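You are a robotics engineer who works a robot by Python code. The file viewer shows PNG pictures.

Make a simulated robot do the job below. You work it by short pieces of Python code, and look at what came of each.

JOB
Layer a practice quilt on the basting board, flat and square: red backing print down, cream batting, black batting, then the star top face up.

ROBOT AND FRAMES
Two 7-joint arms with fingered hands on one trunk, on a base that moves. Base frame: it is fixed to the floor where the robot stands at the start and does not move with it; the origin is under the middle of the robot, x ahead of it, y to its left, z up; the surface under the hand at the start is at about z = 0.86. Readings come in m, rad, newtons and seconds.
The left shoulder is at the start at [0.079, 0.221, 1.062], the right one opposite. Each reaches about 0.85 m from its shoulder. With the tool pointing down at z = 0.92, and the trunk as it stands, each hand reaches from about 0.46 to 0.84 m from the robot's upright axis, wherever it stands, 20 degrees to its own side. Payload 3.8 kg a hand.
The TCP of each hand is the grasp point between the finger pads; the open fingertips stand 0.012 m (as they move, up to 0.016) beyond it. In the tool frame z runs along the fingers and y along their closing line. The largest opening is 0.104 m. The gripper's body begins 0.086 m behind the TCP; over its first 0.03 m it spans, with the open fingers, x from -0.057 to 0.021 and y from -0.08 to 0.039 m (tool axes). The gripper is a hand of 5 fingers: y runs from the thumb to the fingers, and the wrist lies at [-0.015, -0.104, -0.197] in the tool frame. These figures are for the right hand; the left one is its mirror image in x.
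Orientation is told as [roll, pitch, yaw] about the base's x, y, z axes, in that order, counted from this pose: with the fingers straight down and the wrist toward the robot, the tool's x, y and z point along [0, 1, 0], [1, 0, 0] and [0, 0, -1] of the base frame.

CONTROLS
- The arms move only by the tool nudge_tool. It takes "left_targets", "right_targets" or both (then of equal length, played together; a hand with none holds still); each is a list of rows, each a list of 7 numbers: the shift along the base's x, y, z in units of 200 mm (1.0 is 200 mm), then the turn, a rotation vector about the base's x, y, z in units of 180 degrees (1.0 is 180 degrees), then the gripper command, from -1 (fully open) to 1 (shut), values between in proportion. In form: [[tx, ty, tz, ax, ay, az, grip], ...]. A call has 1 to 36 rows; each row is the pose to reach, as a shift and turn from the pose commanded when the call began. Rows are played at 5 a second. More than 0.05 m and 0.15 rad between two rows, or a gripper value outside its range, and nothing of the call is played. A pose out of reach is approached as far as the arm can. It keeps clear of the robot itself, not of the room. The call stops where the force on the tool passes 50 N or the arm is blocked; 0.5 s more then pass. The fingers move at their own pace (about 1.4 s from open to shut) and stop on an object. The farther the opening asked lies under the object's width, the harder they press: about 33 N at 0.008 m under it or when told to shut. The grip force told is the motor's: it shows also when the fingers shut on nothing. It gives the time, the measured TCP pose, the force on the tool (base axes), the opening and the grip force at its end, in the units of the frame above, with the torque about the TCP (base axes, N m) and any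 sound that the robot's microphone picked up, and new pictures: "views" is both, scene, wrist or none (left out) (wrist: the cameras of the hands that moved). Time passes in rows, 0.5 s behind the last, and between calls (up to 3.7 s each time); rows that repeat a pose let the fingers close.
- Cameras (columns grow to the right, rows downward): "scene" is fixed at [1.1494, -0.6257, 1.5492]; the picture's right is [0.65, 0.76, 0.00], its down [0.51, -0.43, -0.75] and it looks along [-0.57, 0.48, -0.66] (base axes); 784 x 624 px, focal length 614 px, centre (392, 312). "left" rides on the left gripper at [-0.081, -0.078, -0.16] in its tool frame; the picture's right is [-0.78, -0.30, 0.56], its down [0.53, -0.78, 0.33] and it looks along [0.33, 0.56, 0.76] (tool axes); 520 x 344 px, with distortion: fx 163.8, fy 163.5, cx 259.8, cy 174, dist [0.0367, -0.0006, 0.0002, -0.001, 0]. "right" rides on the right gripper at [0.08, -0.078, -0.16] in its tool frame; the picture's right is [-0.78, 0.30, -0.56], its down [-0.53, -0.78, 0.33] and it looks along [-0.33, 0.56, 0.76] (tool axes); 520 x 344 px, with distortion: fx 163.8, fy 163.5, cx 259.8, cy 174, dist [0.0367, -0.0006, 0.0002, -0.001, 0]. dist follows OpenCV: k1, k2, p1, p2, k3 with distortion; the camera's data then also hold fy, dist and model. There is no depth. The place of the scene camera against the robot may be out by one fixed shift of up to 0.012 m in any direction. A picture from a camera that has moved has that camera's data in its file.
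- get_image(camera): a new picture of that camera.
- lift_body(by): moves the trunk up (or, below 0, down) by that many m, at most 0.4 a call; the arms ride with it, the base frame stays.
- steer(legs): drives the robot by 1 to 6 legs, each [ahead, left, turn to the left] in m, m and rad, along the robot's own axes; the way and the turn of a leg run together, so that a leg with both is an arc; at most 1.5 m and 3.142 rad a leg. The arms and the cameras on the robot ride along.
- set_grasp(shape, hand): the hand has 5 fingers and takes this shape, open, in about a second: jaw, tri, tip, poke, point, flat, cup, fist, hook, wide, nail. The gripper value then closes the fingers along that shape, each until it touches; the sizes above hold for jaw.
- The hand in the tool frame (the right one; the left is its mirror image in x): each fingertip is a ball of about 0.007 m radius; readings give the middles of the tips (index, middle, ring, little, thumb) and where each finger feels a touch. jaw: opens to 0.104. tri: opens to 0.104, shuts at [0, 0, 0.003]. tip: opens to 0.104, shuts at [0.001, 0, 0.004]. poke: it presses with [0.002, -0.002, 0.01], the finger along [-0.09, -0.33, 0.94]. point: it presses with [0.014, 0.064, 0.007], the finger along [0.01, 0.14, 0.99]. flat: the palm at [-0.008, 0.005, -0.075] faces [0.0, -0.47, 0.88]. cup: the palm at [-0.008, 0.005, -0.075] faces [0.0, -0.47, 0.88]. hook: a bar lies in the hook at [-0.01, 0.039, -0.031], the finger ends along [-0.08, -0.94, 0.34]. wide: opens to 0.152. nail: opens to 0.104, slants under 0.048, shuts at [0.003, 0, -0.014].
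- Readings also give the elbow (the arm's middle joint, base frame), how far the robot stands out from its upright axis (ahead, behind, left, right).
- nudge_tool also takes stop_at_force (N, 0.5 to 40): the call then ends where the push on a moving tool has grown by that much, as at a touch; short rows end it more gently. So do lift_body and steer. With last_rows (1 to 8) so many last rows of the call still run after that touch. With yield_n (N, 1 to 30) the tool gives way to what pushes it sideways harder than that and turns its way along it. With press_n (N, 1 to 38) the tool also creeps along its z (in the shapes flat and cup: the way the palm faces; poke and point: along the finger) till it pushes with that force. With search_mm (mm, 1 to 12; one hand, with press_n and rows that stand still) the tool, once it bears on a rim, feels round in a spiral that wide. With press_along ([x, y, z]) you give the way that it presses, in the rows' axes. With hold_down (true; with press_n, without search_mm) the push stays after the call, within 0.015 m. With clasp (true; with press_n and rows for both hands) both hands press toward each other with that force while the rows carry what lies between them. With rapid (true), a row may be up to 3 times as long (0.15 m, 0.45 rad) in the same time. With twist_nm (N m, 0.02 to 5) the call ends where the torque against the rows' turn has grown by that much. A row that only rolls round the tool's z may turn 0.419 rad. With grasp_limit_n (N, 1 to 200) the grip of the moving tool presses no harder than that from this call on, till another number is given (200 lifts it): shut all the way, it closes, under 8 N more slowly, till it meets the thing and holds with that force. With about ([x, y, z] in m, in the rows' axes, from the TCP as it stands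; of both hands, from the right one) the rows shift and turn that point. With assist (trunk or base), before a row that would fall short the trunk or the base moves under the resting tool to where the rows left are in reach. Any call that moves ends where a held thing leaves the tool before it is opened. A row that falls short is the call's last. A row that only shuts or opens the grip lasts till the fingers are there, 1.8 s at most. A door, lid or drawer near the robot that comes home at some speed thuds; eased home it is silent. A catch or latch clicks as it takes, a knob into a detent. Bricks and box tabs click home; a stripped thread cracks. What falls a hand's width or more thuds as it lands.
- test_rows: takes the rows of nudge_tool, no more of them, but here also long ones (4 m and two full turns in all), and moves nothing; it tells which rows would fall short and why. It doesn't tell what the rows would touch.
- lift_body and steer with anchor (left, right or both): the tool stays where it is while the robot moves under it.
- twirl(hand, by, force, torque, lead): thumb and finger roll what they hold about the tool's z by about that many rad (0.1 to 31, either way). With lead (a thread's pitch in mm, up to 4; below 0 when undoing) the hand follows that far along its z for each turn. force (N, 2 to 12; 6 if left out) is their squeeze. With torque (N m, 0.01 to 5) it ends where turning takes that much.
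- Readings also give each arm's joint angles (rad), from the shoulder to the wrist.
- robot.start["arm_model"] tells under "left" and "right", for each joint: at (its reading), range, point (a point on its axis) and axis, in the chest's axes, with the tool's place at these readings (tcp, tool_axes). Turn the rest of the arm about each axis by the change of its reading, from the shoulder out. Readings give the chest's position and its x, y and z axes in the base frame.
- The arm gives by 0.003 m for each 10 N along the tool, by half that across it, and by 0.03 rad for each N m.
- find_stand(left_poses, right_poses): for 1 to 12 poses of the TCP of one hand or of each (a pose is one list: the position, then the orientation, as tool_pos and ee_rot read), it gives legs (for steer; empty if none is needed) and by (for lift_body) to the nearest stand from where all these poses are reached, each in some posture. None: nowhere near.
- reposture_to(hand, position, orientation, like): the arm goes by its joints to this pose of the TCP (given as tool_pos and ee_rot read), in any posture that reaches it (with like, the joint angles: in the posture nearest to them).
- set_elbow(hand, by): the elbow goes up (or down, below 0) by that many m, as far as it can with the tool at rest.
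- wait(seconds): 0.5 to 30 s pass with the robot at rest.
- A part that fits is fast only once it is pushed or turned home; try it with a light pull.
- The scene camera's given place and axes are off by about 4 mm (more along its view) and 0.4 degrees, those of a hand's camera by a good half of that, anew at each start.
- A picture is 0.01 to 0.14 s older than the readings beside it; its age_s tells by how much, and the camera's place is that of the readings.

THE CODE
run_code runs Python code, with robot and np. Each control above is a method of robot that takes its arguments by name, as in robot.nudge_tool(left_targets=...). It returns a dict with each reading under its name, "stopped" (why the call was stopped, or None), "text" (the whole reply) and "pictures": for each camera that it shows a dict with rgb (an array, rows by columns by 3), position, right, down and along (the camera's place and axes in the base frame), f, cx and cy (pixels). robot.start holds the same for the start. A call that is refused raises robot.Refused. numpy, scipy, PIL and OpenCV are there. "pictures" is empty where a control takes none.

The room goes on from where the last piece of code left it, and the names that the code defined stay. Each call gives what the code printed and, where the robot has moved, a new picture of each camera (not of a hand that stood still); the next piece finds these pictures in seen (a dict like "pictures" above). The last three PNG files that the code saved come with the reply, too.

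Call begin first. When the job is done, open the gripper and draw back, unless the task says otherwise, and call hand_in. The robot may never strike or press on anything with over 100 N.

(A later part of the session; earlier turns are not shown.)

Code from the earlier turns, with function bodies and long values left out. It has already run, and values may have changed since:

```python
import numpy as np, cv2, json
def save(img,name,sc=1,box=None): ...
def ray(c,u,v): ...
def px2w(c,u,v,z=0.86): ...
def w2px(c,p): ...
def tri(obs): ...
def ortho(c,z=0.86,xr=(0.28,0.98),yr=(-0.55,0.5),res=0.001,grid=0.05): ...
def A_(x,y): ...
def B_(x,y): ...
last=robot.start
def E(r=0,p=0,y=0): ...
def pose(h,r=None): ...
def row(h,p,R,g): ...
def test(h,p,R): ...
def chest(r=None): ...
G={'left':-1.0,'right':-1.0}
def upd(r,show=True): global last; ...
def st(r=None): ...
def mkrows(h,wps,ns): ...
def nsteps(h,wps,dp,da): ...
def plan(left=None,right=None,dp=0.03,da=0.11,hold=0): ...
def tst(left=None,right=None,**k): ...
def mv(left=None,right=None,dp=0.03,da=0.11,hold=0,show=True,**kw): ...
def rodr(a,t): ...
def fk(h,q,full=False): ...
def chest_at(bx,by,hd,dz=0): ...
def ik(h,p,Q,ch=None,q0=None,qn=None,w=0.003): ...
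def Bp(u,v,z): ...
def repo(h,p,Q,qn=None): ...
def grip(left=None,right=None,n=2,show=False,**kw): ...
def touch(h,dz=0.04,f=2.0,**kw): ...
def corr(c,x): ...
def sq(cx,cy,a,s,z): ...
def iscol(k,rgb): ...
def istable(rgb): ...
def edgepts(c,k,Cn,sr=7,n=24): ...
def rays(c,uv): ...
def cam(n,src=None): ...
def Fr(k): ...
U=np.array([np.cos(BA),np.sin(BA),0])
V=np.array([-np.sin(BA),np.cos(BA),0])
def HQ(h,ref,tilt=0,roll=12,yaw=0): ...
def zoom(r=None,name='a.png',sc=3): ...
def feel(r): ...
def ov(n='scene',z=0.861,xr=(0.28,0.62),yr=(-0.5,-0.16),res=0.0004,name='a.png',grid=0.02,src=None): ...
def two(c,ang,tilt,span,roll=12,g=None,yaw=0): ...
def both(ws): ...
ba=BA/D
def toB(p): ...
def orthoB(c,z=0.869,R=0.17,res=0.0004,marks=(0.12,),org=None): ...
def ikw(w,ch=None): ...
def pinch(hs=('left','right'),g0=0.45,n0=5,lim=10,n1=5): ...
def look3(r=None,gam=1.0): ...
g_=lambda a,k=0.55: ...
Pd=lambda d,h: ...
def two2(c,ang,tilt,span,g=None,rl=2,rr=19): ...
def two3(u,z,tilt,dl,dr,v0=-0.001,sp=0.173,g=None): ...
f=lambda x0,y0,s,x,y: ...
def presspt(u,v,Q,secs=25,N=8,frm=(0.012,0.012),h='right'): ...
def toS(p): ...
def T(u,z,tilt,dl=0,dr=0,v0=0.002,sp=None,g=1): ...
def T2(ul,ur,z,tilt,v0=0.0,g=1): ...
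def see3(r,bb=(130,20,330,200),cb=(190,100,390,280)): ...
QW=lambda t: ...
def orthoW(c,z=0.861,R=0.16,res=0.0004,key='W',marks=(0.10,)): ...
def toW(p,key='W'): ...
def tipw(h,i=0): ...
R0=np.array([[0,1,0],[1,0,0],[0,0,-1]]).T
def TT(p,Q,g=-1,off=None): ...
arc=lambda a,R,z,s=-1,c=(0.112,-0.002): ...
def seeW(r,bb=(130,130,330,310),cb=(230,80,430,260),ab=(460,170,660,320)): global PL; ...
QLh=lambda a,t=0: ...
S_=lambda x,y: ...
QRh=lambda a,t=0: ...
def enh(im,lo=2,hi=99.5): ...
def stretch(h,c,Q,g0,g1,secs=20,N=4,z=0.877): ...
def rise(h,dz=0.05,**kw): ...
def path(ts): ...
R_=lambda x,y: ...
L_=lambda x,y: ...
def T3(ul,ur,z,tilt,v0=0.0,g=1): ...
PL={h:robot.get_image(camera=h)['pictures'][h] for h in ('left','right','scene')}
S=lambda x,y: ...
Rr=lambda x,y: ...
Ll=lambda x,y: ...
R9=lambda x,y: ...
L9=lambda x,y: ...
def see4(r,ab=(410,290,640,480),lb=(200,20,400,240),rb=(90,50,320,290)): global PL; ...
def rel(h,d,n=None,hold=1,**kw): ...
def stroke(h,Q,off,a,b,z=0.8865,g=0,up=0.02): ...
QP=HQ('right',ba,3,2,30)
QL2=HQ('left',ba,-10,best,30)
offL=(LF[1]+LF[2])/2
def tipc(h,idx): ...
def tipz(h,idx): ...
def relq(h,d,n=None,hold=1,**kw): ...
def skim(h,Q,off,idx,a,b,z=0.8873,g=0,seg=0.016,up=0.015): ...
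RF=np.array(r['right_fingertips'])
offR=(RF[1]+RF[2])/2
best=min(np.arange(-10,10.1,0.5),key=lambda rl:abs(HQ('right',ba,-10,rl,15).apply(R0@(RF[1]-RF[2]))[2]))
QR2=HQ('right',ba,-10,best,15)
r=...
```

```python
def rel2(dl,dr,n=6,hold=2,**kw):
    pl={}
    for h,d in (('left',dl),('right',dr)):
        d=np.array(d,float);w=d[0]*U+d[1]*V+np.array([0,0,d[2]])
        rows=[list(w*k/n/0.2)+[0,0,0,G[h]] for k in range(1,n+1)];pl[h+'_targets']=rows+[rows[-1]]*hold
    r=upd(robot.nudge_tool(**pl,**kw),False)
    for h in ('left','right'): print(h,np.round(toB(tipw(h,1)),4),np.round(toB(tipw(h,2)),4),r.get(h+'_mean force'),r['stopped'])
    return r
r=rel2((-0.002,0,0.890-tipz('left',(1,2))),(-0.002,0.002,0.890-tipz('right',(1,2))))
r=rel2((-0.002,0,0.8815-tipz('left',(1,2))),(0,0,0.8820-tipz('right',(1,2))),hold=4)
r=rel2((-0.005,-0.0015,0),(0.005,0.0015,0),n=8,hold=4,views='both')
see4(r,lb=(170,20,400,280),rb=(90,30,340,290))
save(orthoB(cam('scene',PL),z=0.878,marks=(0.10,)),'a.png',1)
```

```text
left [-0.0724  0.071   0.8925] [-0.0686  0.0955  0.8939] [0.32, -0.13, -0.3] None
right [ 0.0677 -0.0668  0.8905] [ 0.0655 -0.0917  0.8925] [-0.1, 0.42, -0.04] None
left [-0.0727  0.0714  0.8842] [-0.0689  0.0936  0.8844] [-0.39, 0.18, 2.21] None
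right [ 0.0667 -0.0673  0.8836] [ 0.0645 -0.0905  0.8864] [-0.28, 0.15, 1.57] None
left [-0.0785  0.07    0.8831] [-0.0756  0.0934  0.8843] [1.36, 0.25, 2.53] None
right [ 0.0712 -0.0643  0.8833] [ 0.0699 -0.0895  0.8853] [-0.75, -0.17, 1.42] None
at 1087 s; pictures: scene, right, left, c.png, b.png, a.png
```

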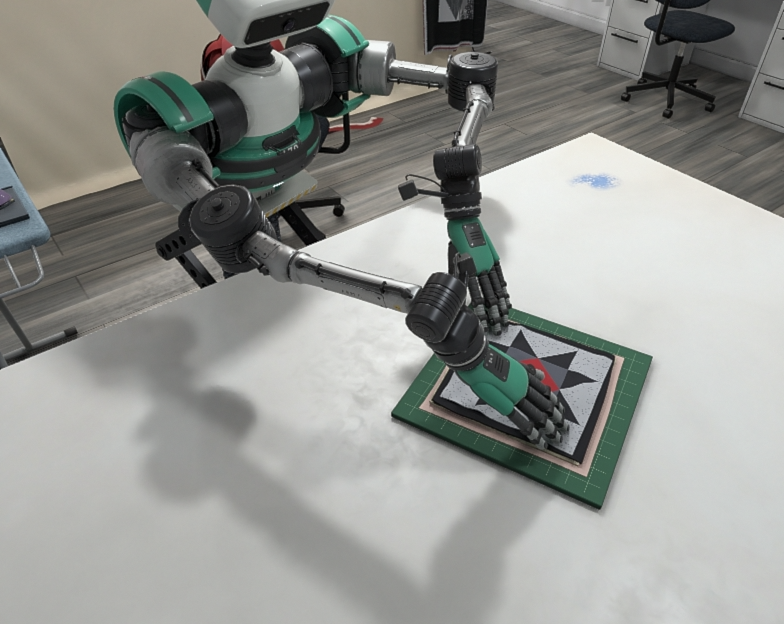

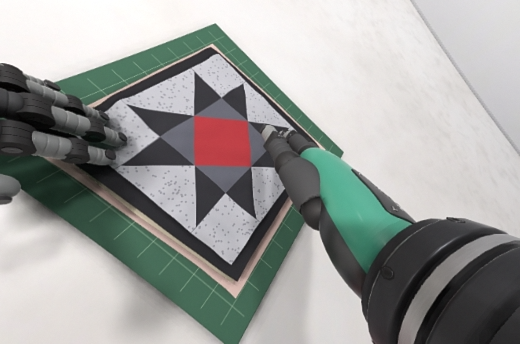

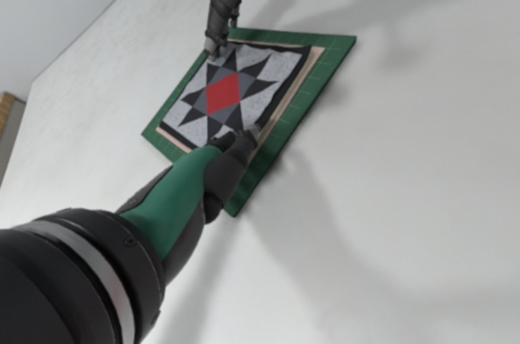

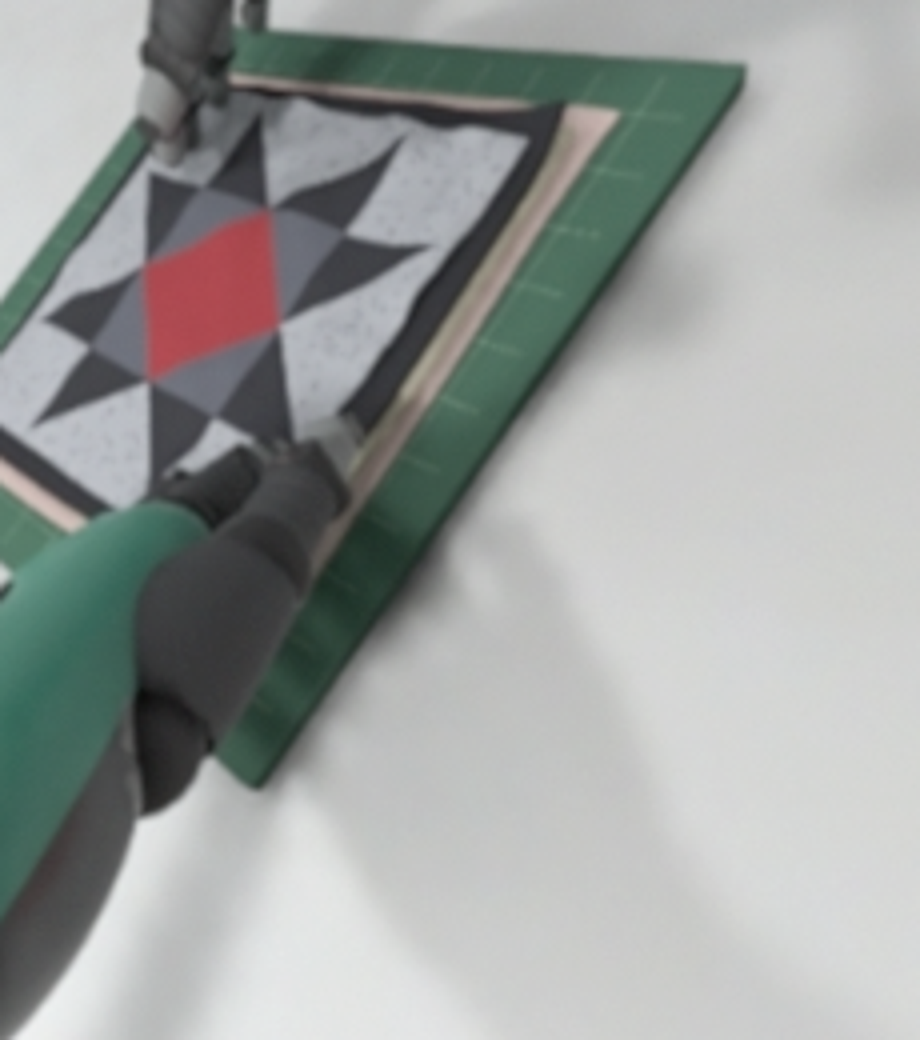

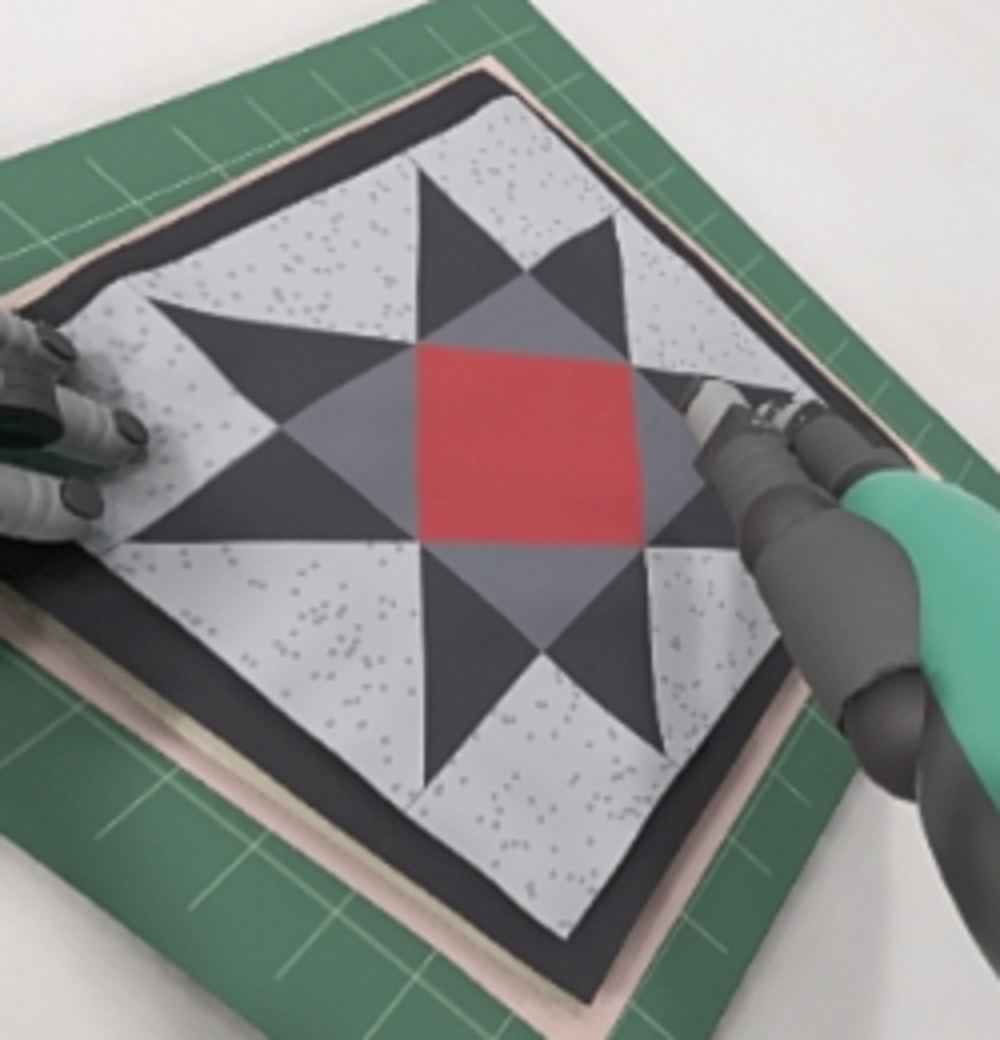

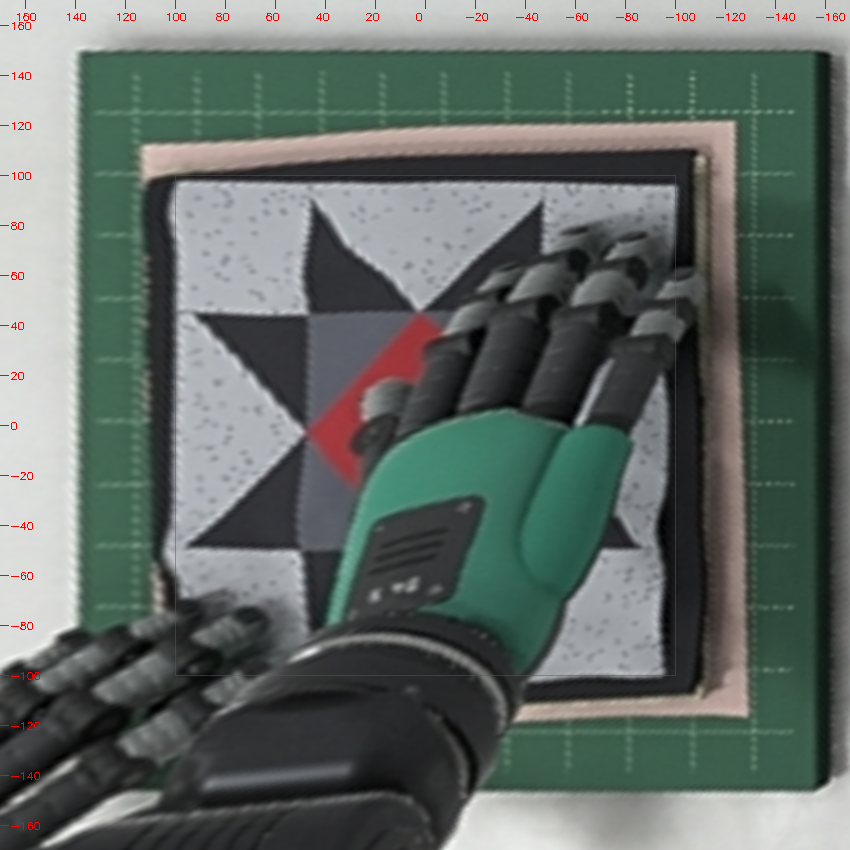

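```python
r=rel2((0.0015,0,-0.002),(-0.0015,0,0),n=3,hold=3)
r=upd(robot.wait(seconds=30),False);print(r['left_mean force'],r['right_mean force'])
r=rel2((0,0,0.012),(0,0,0.012),n=8,hold=0)
r=rel2((0,0,0.04),(0,0,0.04),n=3,hold=0)
r=rel2((-0.04,0.04,0.02),(-0.18,-0.04,0.03),n=8,hold=2,views='both')
see4(r,lb=(170,20,400,280),rb=(110,30,340,270))
save(orthoB(cam('scene',PL),z=0.878,marks=(0.10,)),'a.png',1)
```

```text
left [-0.0784  0.0684  0.8828] [-0.0729  0.0916  0.8856] [-0.89, 0.34, 4.75] None
right [ 0.072  -0.0663  0.8823] [ 0.0697 -0.0894  0.8848] [-0.01, -0.02, 0.94] None
[0.18, 0.21, 3.5] [-0.04, -0.08, 1.44]
left [-0.0811  0.0706  0.8877] [-0.0729  0.0933  0.8927] None None
right [ 0.0716 -0.0653  0.8929] [ 0.0698 -0.0894  0.8964] None None
left [-0.0811  0.0711  0.9263] [-0.0728  0.0938  0.9313] None None
right [ 0.0711 -0.0663  0.9319] [ 0.0693 -0.0904  0.9354] None None
left [-0.1212  0.1114  0.9474] [-0.113   0.1341  0.9524] [-0.33, 0.14, -0.02] None
right [-0.1078 -0.1062  0.9639] [-0.1096 -0.1303  0.9674] [-0.23, 0.06, -0.17] None
at 1126 s; pictures: scene, right, left, c.png, b.png, a.png
```

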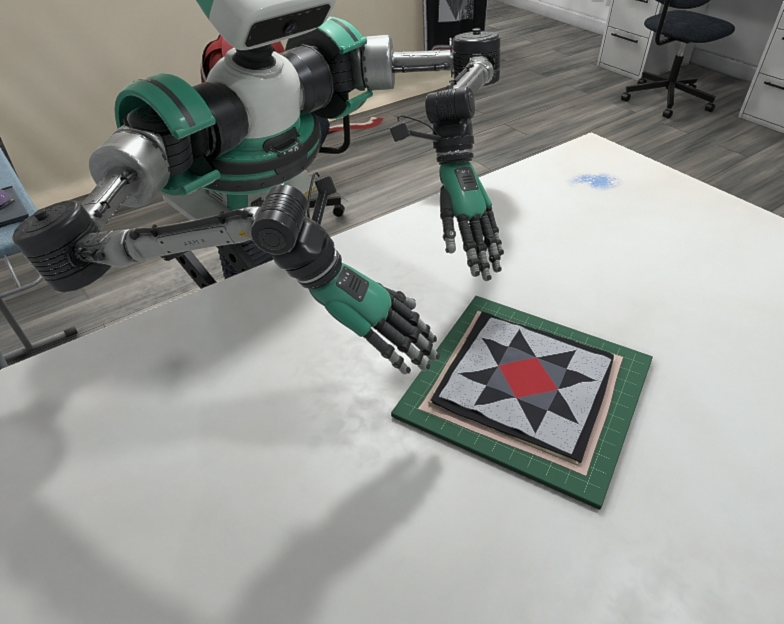

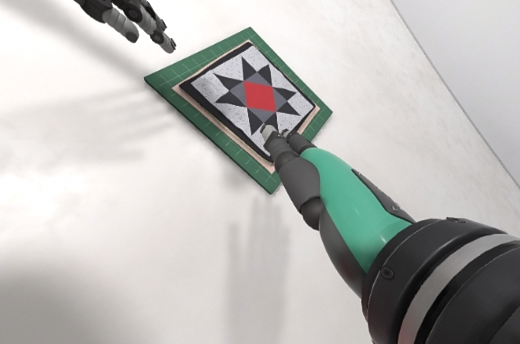

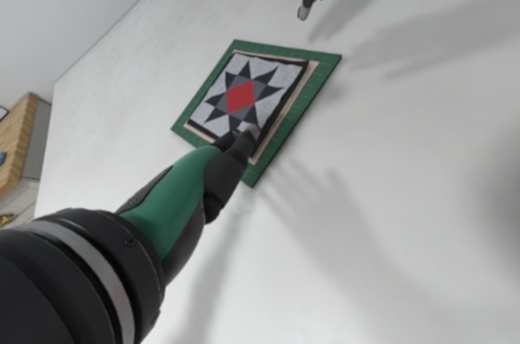

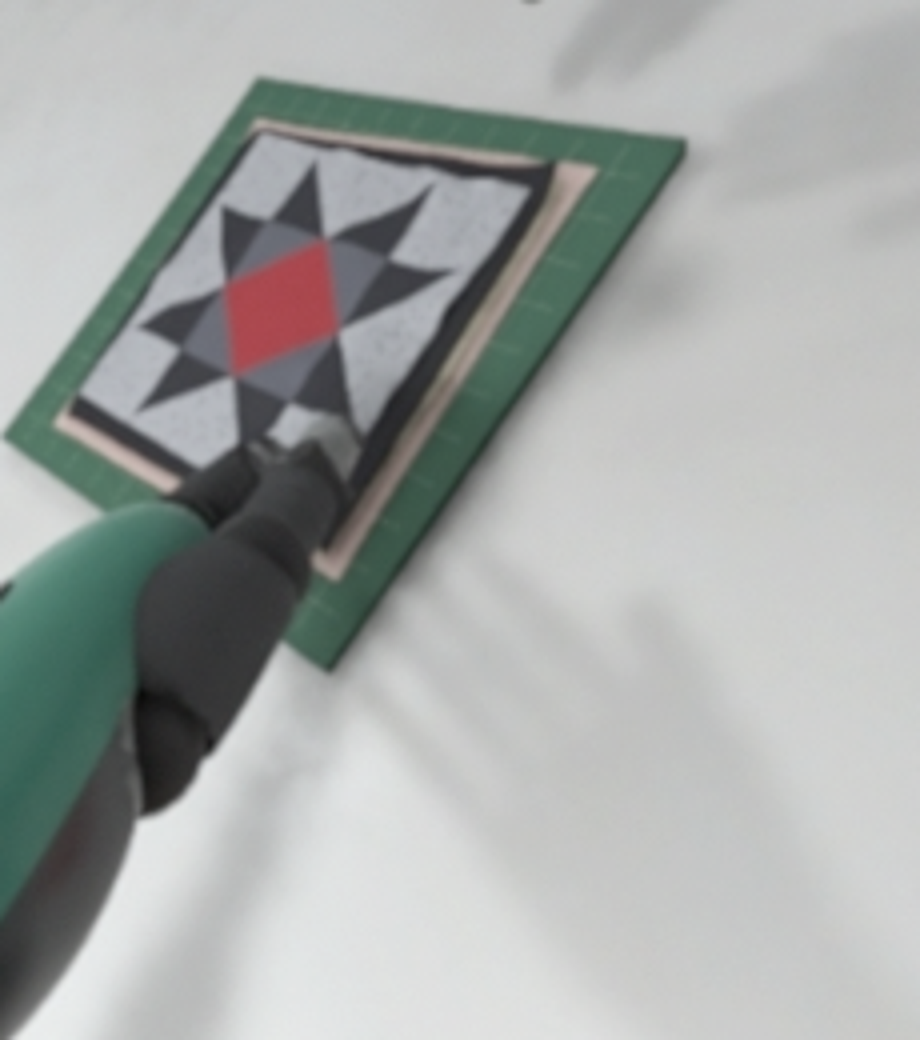

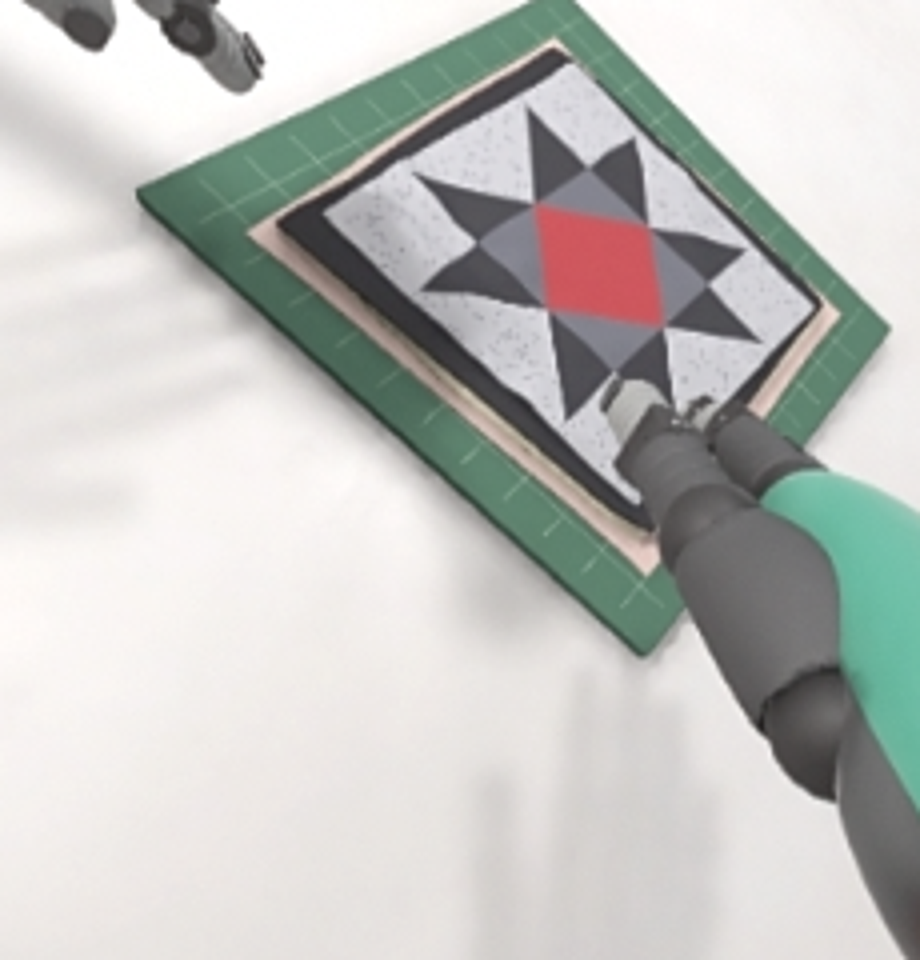

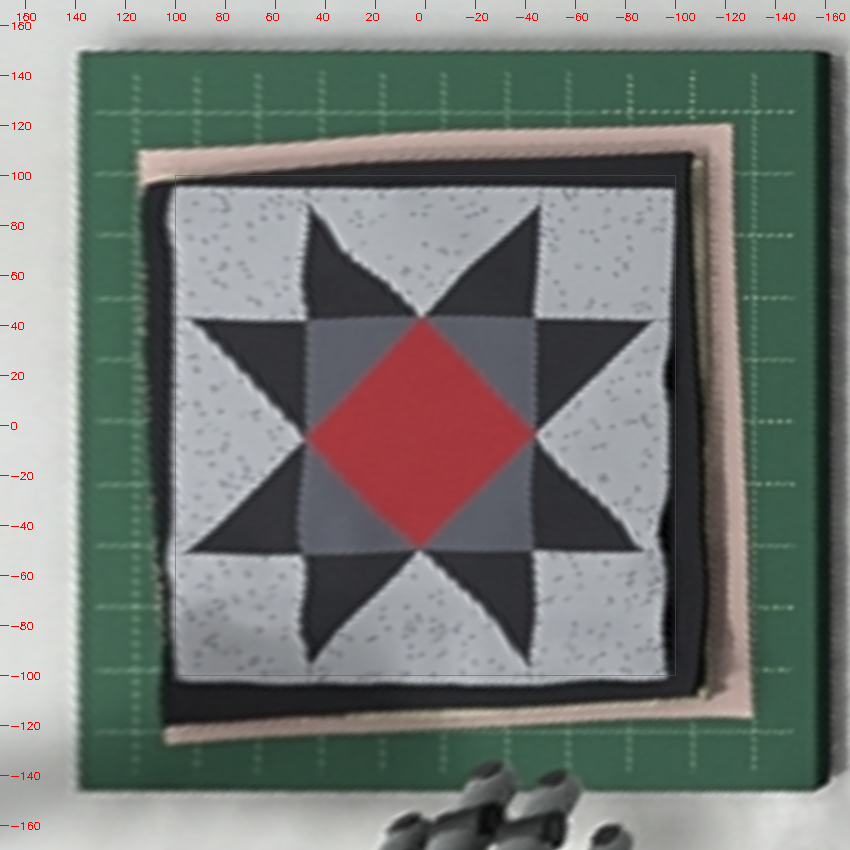

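```python
LF=np.array(last['left_fingertips']);RF=np.array(last['right_fingertips']);print(LF[1:3],RF[1:3])
def level(h,F,tl,yw):
    b=min(np.arange(-12,12.1,0.5),key=lambda rl:abs(HQ(h,ba,tl,rl,yw).apply(R0@(F[1]-F[2]))[2]));return HQ(h,ba,tl,b,yw)
for yw in (10,15,20):
    Q=level('left',LF,-10,yw);print(yw,np.round([U@Q.apply(R0@(LF[2]-LF[1])),V@Q.apply(R0@(LF[2]-LF[1]))],4))
QL3=level('left',LF,-10,18);offL=(LF[1]+LF[2])/2
QR3=level('right',RF,-10,25);offR=(RF[1]+RF[2])/2
L=[TT(Bp(-0.115,0.082,0.95),QL3,-1,offL),TT(Bp(-0.115,0.082,0.895),QL3,-1,offL)]
R_=[TT(Bp(-0.078,-0.068,0.95),QR3,-1,offR),TT(Bp(-0.078,-0.068,0.90),QR3,-1,offR)]
print(tst(left=L,right=R_,dp=0.05)[:400])
r=mv(left=L,right=R_,dp=0.015,hold=2,show=False,views='both')
for h in ('left','right'): print(h,[np.round(toB(tipw(h,i)),4) for i in range(5)])
see4(r,lb=(170,20,400,280),rb=(90,30,340,290))
save(orthoB(cam('scene',PL),z=0.878,marks=(0.10,)),'a.png',1)
```

```text
[[ 0.0109  0.1028 -0.0155]
 [ 0.0335  0.0978 -0.0238]] [[-0.0109  0.106  -0.0187]
 [-0.0329  0.0974 -0.0247]]
10 [-0.0002  0.0243]
15 [0.0019 0.0243]
20 [0.004  0.0241]
every row is in reach
left [array([-0.1288,  0.0528,  0.9098]), array([-0.1179,  0.0697,  0.8952]), array([-0.1148,  0.0939,  0.8982]), array([-0.1305,  0.1231,  0.905 ]), array([-0.1661,  0.0421,  0.9454])]
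right [array([-0.0944, -0.0385,  0.9124]), array([-0.0781, -0.0541,  0.8994]), array([-0.0761, -0.0784,  0.9003]), array([-0.0843, -0.1088,  0.9088]), array([-0.1341, -0.0348,  0.9488])]
at 1128 s; pictures: scene, right, left, c.png, b.png, a.png
```

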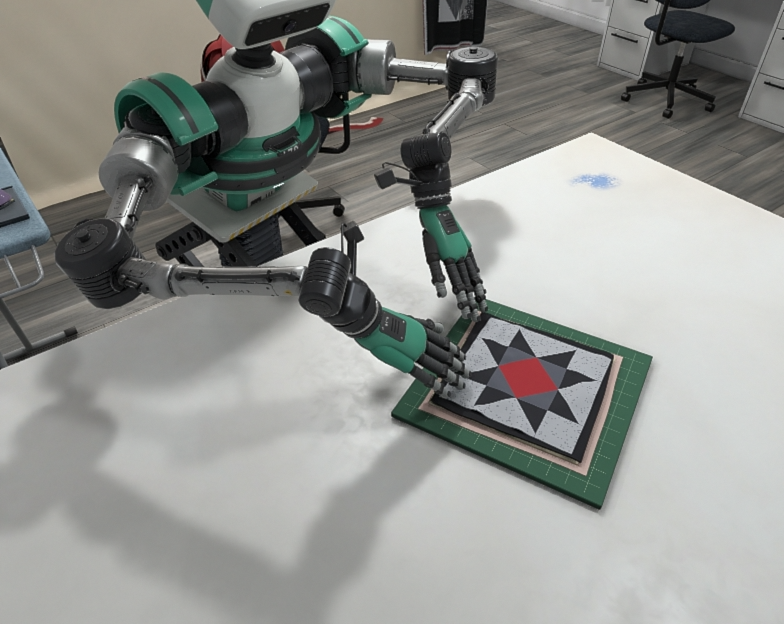

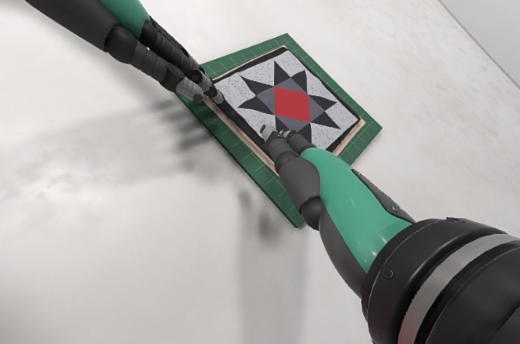

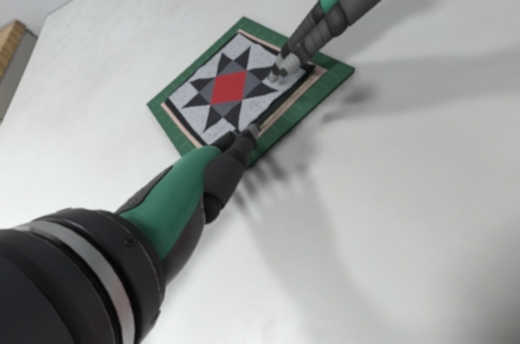

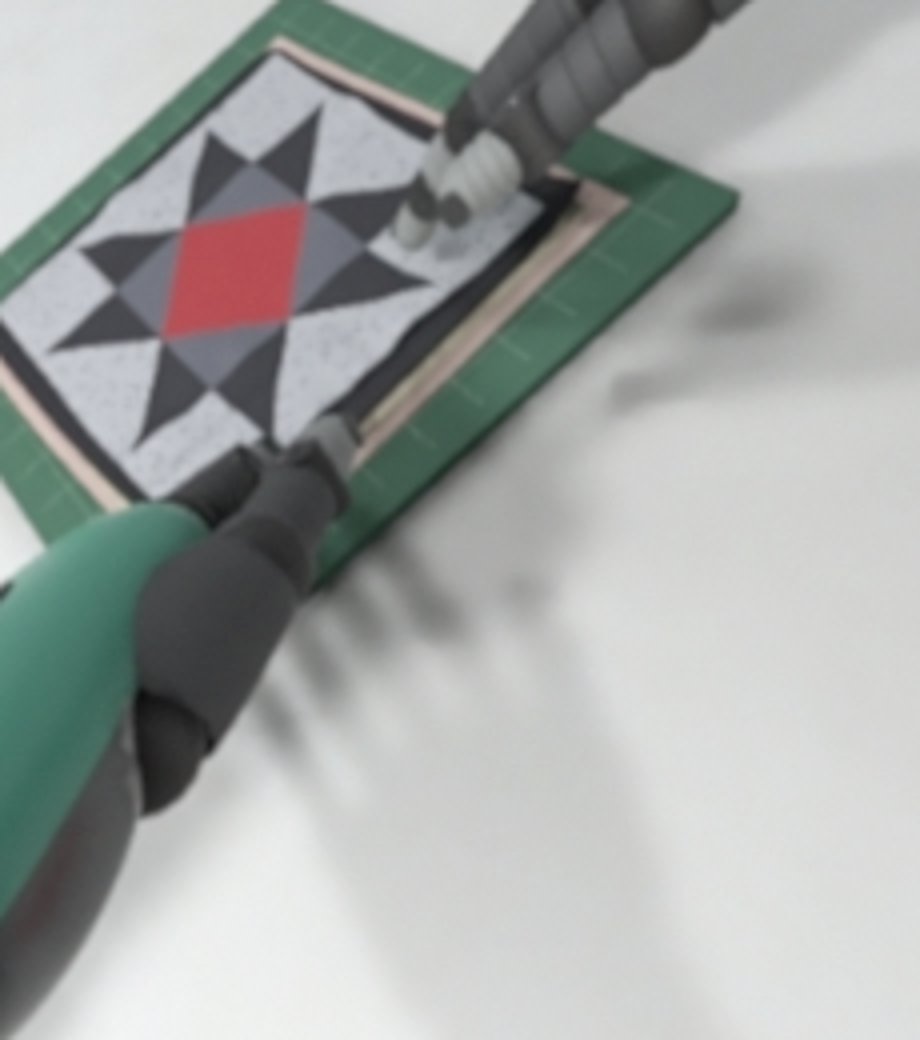

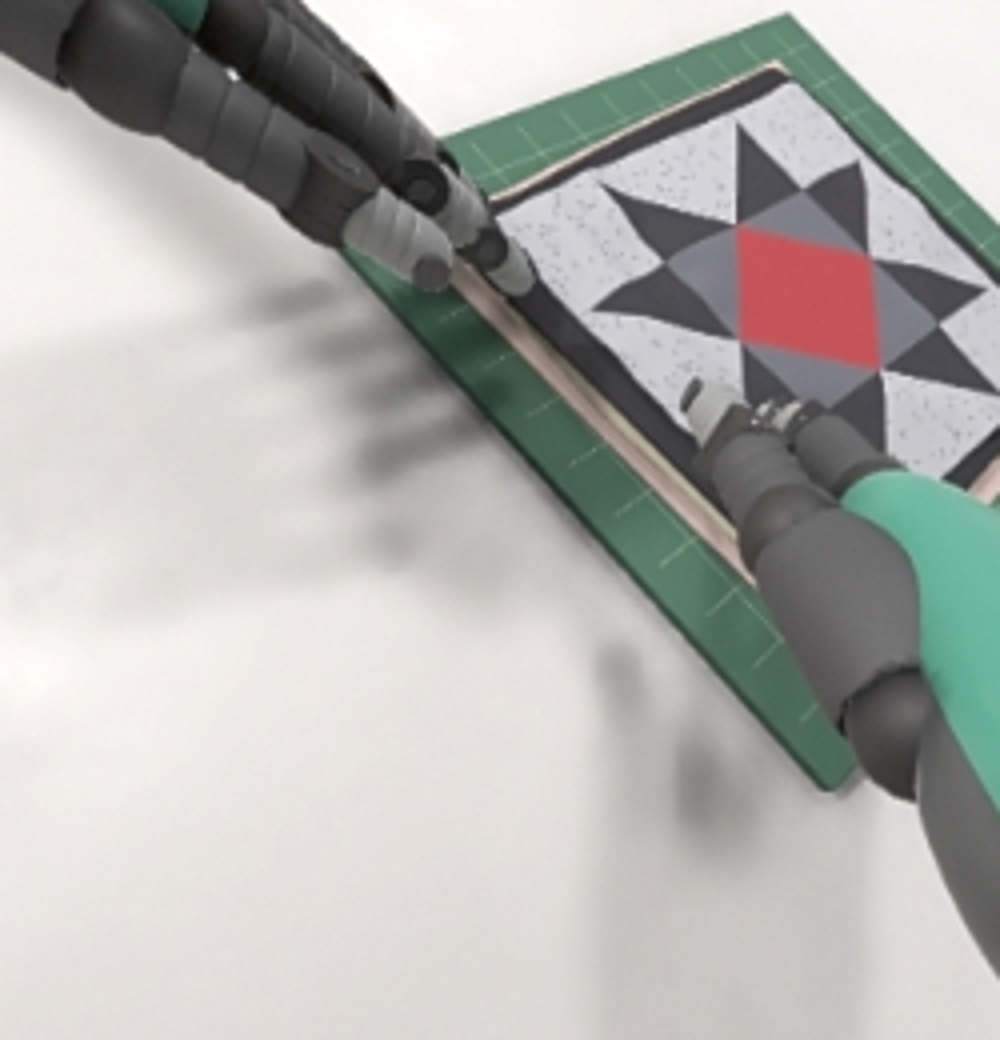

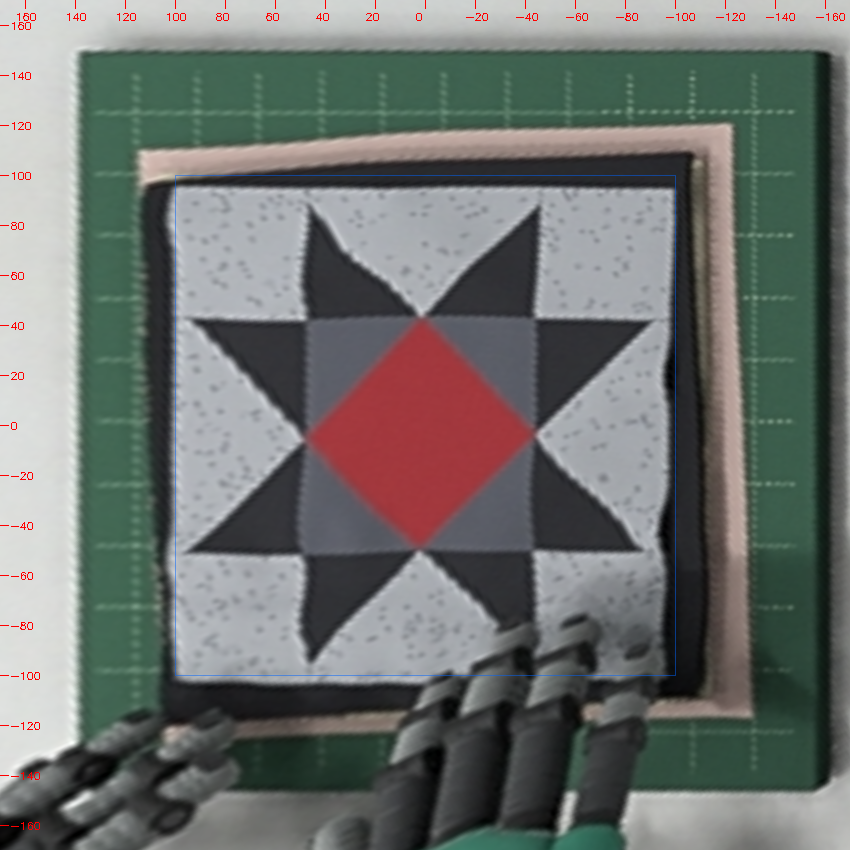

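```python
r=rel2((0.002,0,0.888-tipz('left',(1,2))),(0,0,0.891-tipz('right',(1,2))),n=4)
r=rel2((0,0,0.8785-tipz('left',(1,2))),(0,0,0.8865-tipz('right',(1,2))),hold=4)
for k in range(4):
    f=r['right_mean force'][2]
    if f>0.6 or tipz('right',(1,2))<0.8845: break
    r=rel2((0,0,0),(0,0,-0.001),n=1,hold=6)
r=rel2((0,0,0),(0.001,-0.005,0),n=8,hold=5,views='both')
see4(r,lb=(170,20,400,280),rb=(90,30,340,290))
save(orthoB(cam('scene',PL),z=0.878,marks=(0.10,)),'a.png',1)
```

```text
left [-0.1149  0.0689  0.8853] [-0.1117  0.0931  0.8883] [-0.09, 0.11, 0.03] None
right [-0.0787 -0.0551  0.8894] [-0.0767 -0.0794  0.8903] [-0.36, -0.32, -0.12] None
left [-0.111   0.0675  0.8836] [-0.1115  0.0924  0.8827] [-0.13, -0.24, 0.19] None
right [-0.079  -0.0563  0.8884] [-0.077  -0.0805  0.8892] [0.02, -0.27, -0.16] None
left [-0.1114  0.0685  0.882 ] [-0.1117  0.0924  0.8824] [0.24, 0.28, 0.19] None
right [-0.0796 -0.0571  0.8877] [-0.0777 -0.0813  0.8885] [-0.11, 0.22, -0.02] None
left [-0.1113  0.0686  0.8821] [-0.1116  0.0925  0.8825] [0.0, 0.13, 0.25] None
right [-0.08   -0.0555  0.8859] [-0.078  -0.0798  0.8867] [-0.13, 0.1, -0.03] None
left [-0.1114  0.0685  0.8821] [-0.1117  0.0924  0.8825] [0.33, 0.26, 0.63] None
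right [-0.0808 -0.0558  0.8842] [-0.0788 -0.0801  0.885 ] [0.08, 0.09, 0.38] None
left [-0.1114  0.0685  0.8821] [-0.1118  0.0924  0.8825] [0.02, 0.11, 0.15] None
right [-0.0792 -0.06    0.8841] [-0.0767 -0.0845  0.8851] [-0.2, -0.26, 0.32] None
at 1139 s; pictures: scene, right, left, c.png, b.png, a.png
```

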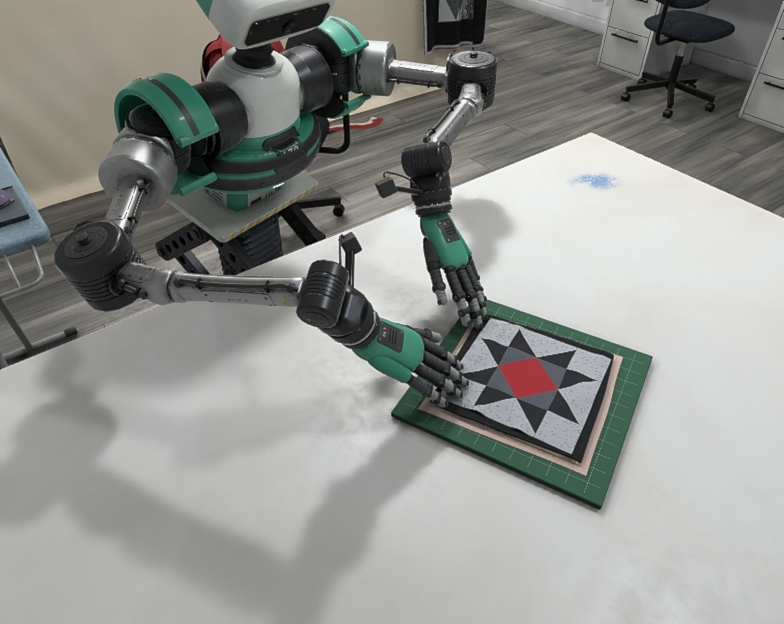

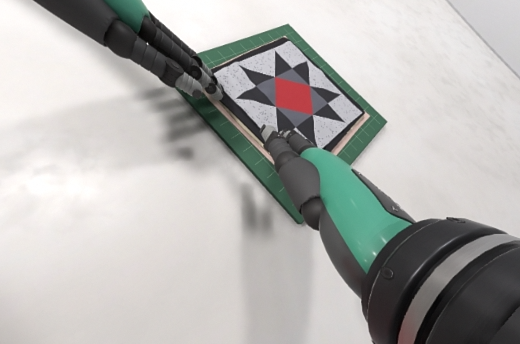

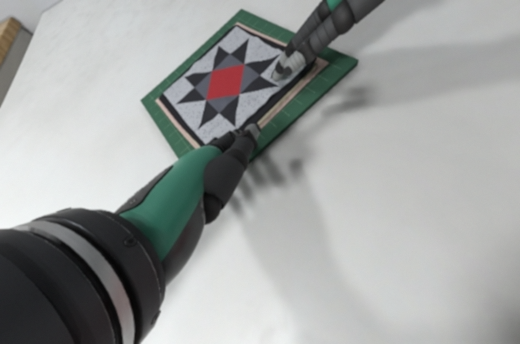

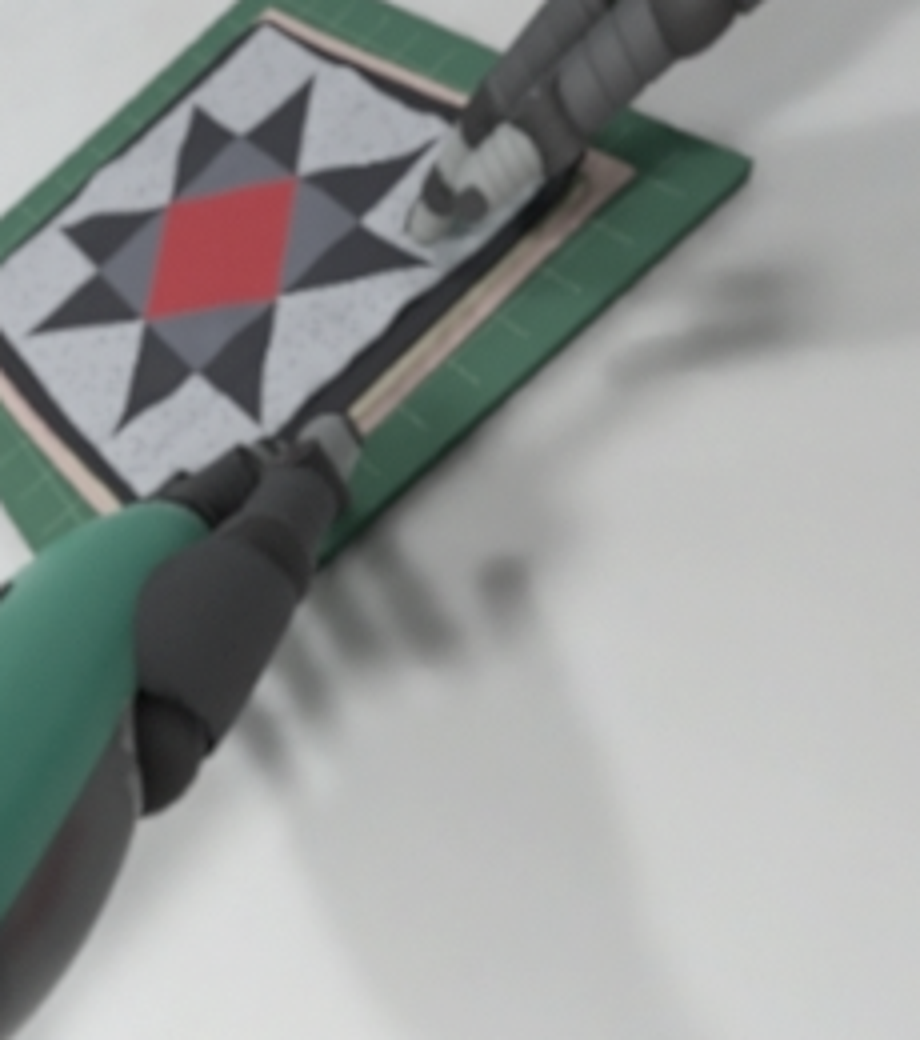

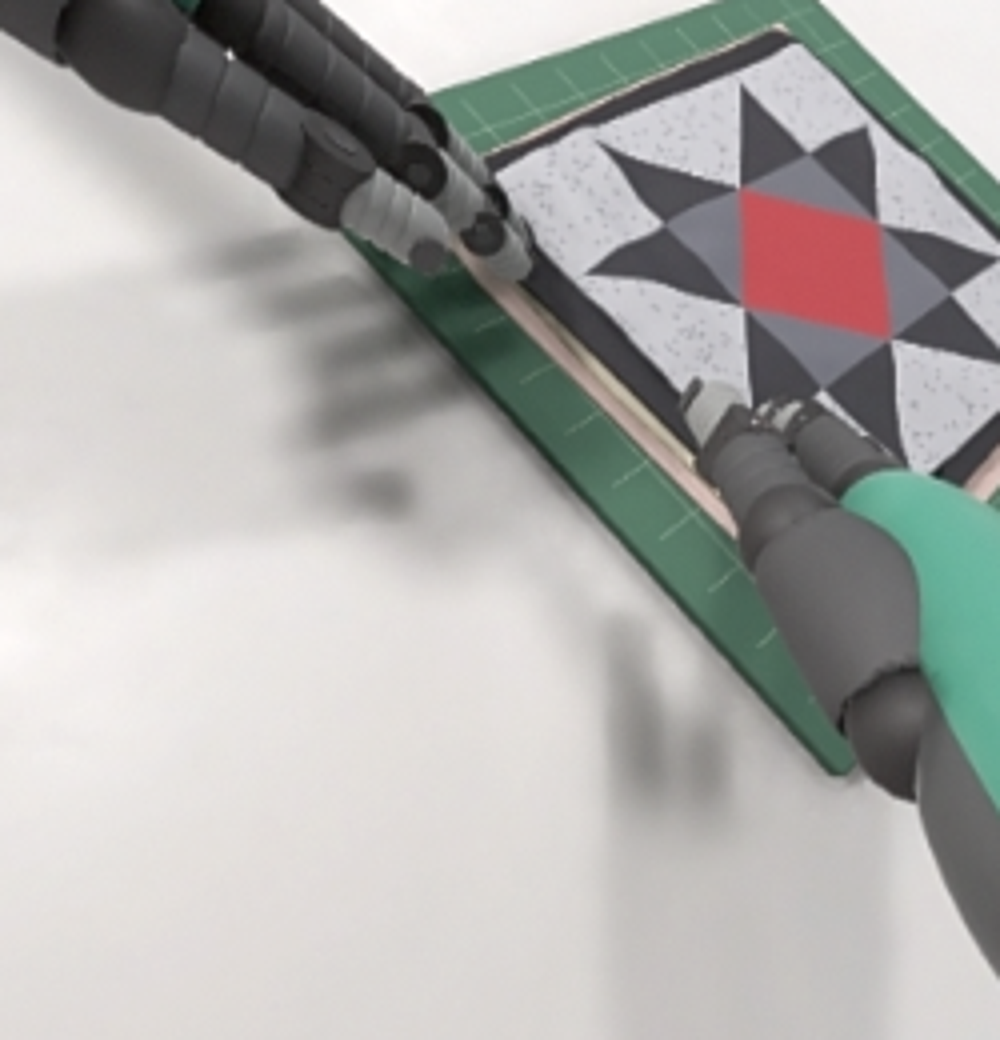

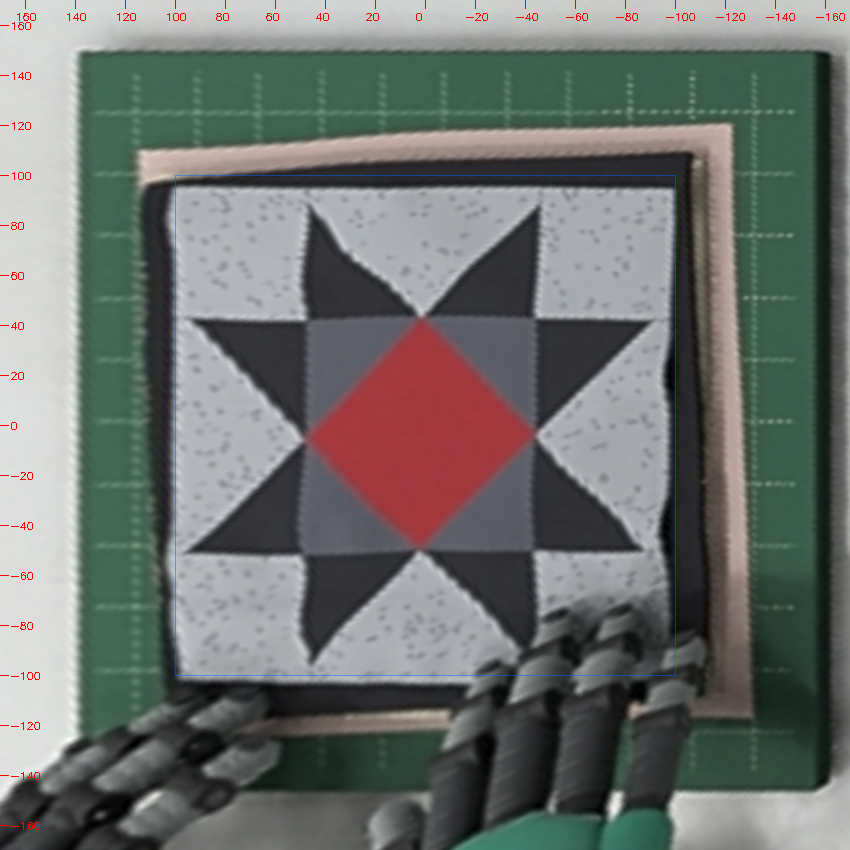

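```python
for k in range(5):
    if r['left_mean force'][2]>2.2: break
    r=rel2((-0.0007,0,-0.002),(0,0,0),n=2,hold=6)
for k in range(4):
    if r['right_mean force'][2]>0.8: break
    r=rel2((0,0,0),(0,0,-0.001),n=1,hold=6)
r=rel2((0,0,0),(0.001,-0.006,0),n=8,hold=5,views='both')
see4(r,lb=(170,20,400,280),rb=(90,30,340,290))
save(orthoB(cam('scene',PL),z=0.878,marks=(0.10,)),'a.png',1)
```

```text
left [-0.1116  0.0685  0.882 ] [-0.1144  0.0936  0.8832] [-0.08, -0.07, 1.73] None
right [-0.0795 -0.0601  0.8843] [-0.077  -0.0845  0.8854] [-0.11, 0.11, 0.07] None
left [-0.1111  0.0697  0.8813] [-0.1127  0.0944  0.8821] [-0.18, 0.14, 3.23] None
right [-0.0795 -0.0598  0.8845] [-0.077  -0.0842  0.8855] [-0.16, 0.0, 0.07] None
left [-0.1116  0.0693  0.8813] [-0.1135  0.0934  0.882 ] [0.14, 0.07, 3.95] None
right [-0.0786 -0.0591  0.8841] [-0.0762 -0.0836  0.8851] [-0.16, -0.11, 0.56] None
left [-0.1118  0.0693  0.8812] [-0.1125  0.0928  0.8828] [-0.62, 0.25, 4.05] None
right [-0.0785 -0.0591  0.8841] [-0.0761 -0.0836  0.8851] [-0.15, -0.14, 0.33] None
left [-0.112   0.0689  0.8824] [-0.1123  0.0933  0.882 ] [-0.1, -0.08, 3.61] None
right [-0.0788 -0.0613  0.8851] [-0.0762 -0.0851  0.8829] [-0.38, -0.13, 1.2] None
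left [-0.1129  0.0692  0.8813] [-0.1126  0.0933  0.882 ] [-0.35, -0.08, 3.53] None
right [-0.0792 -0.066   0.883 ] [-0.0773 -0.0901  0.8828] [-0.27, 0.06, 1.29] None
at 1151 s; pictures: scene, right, left, c.png, b.png, a.png
```

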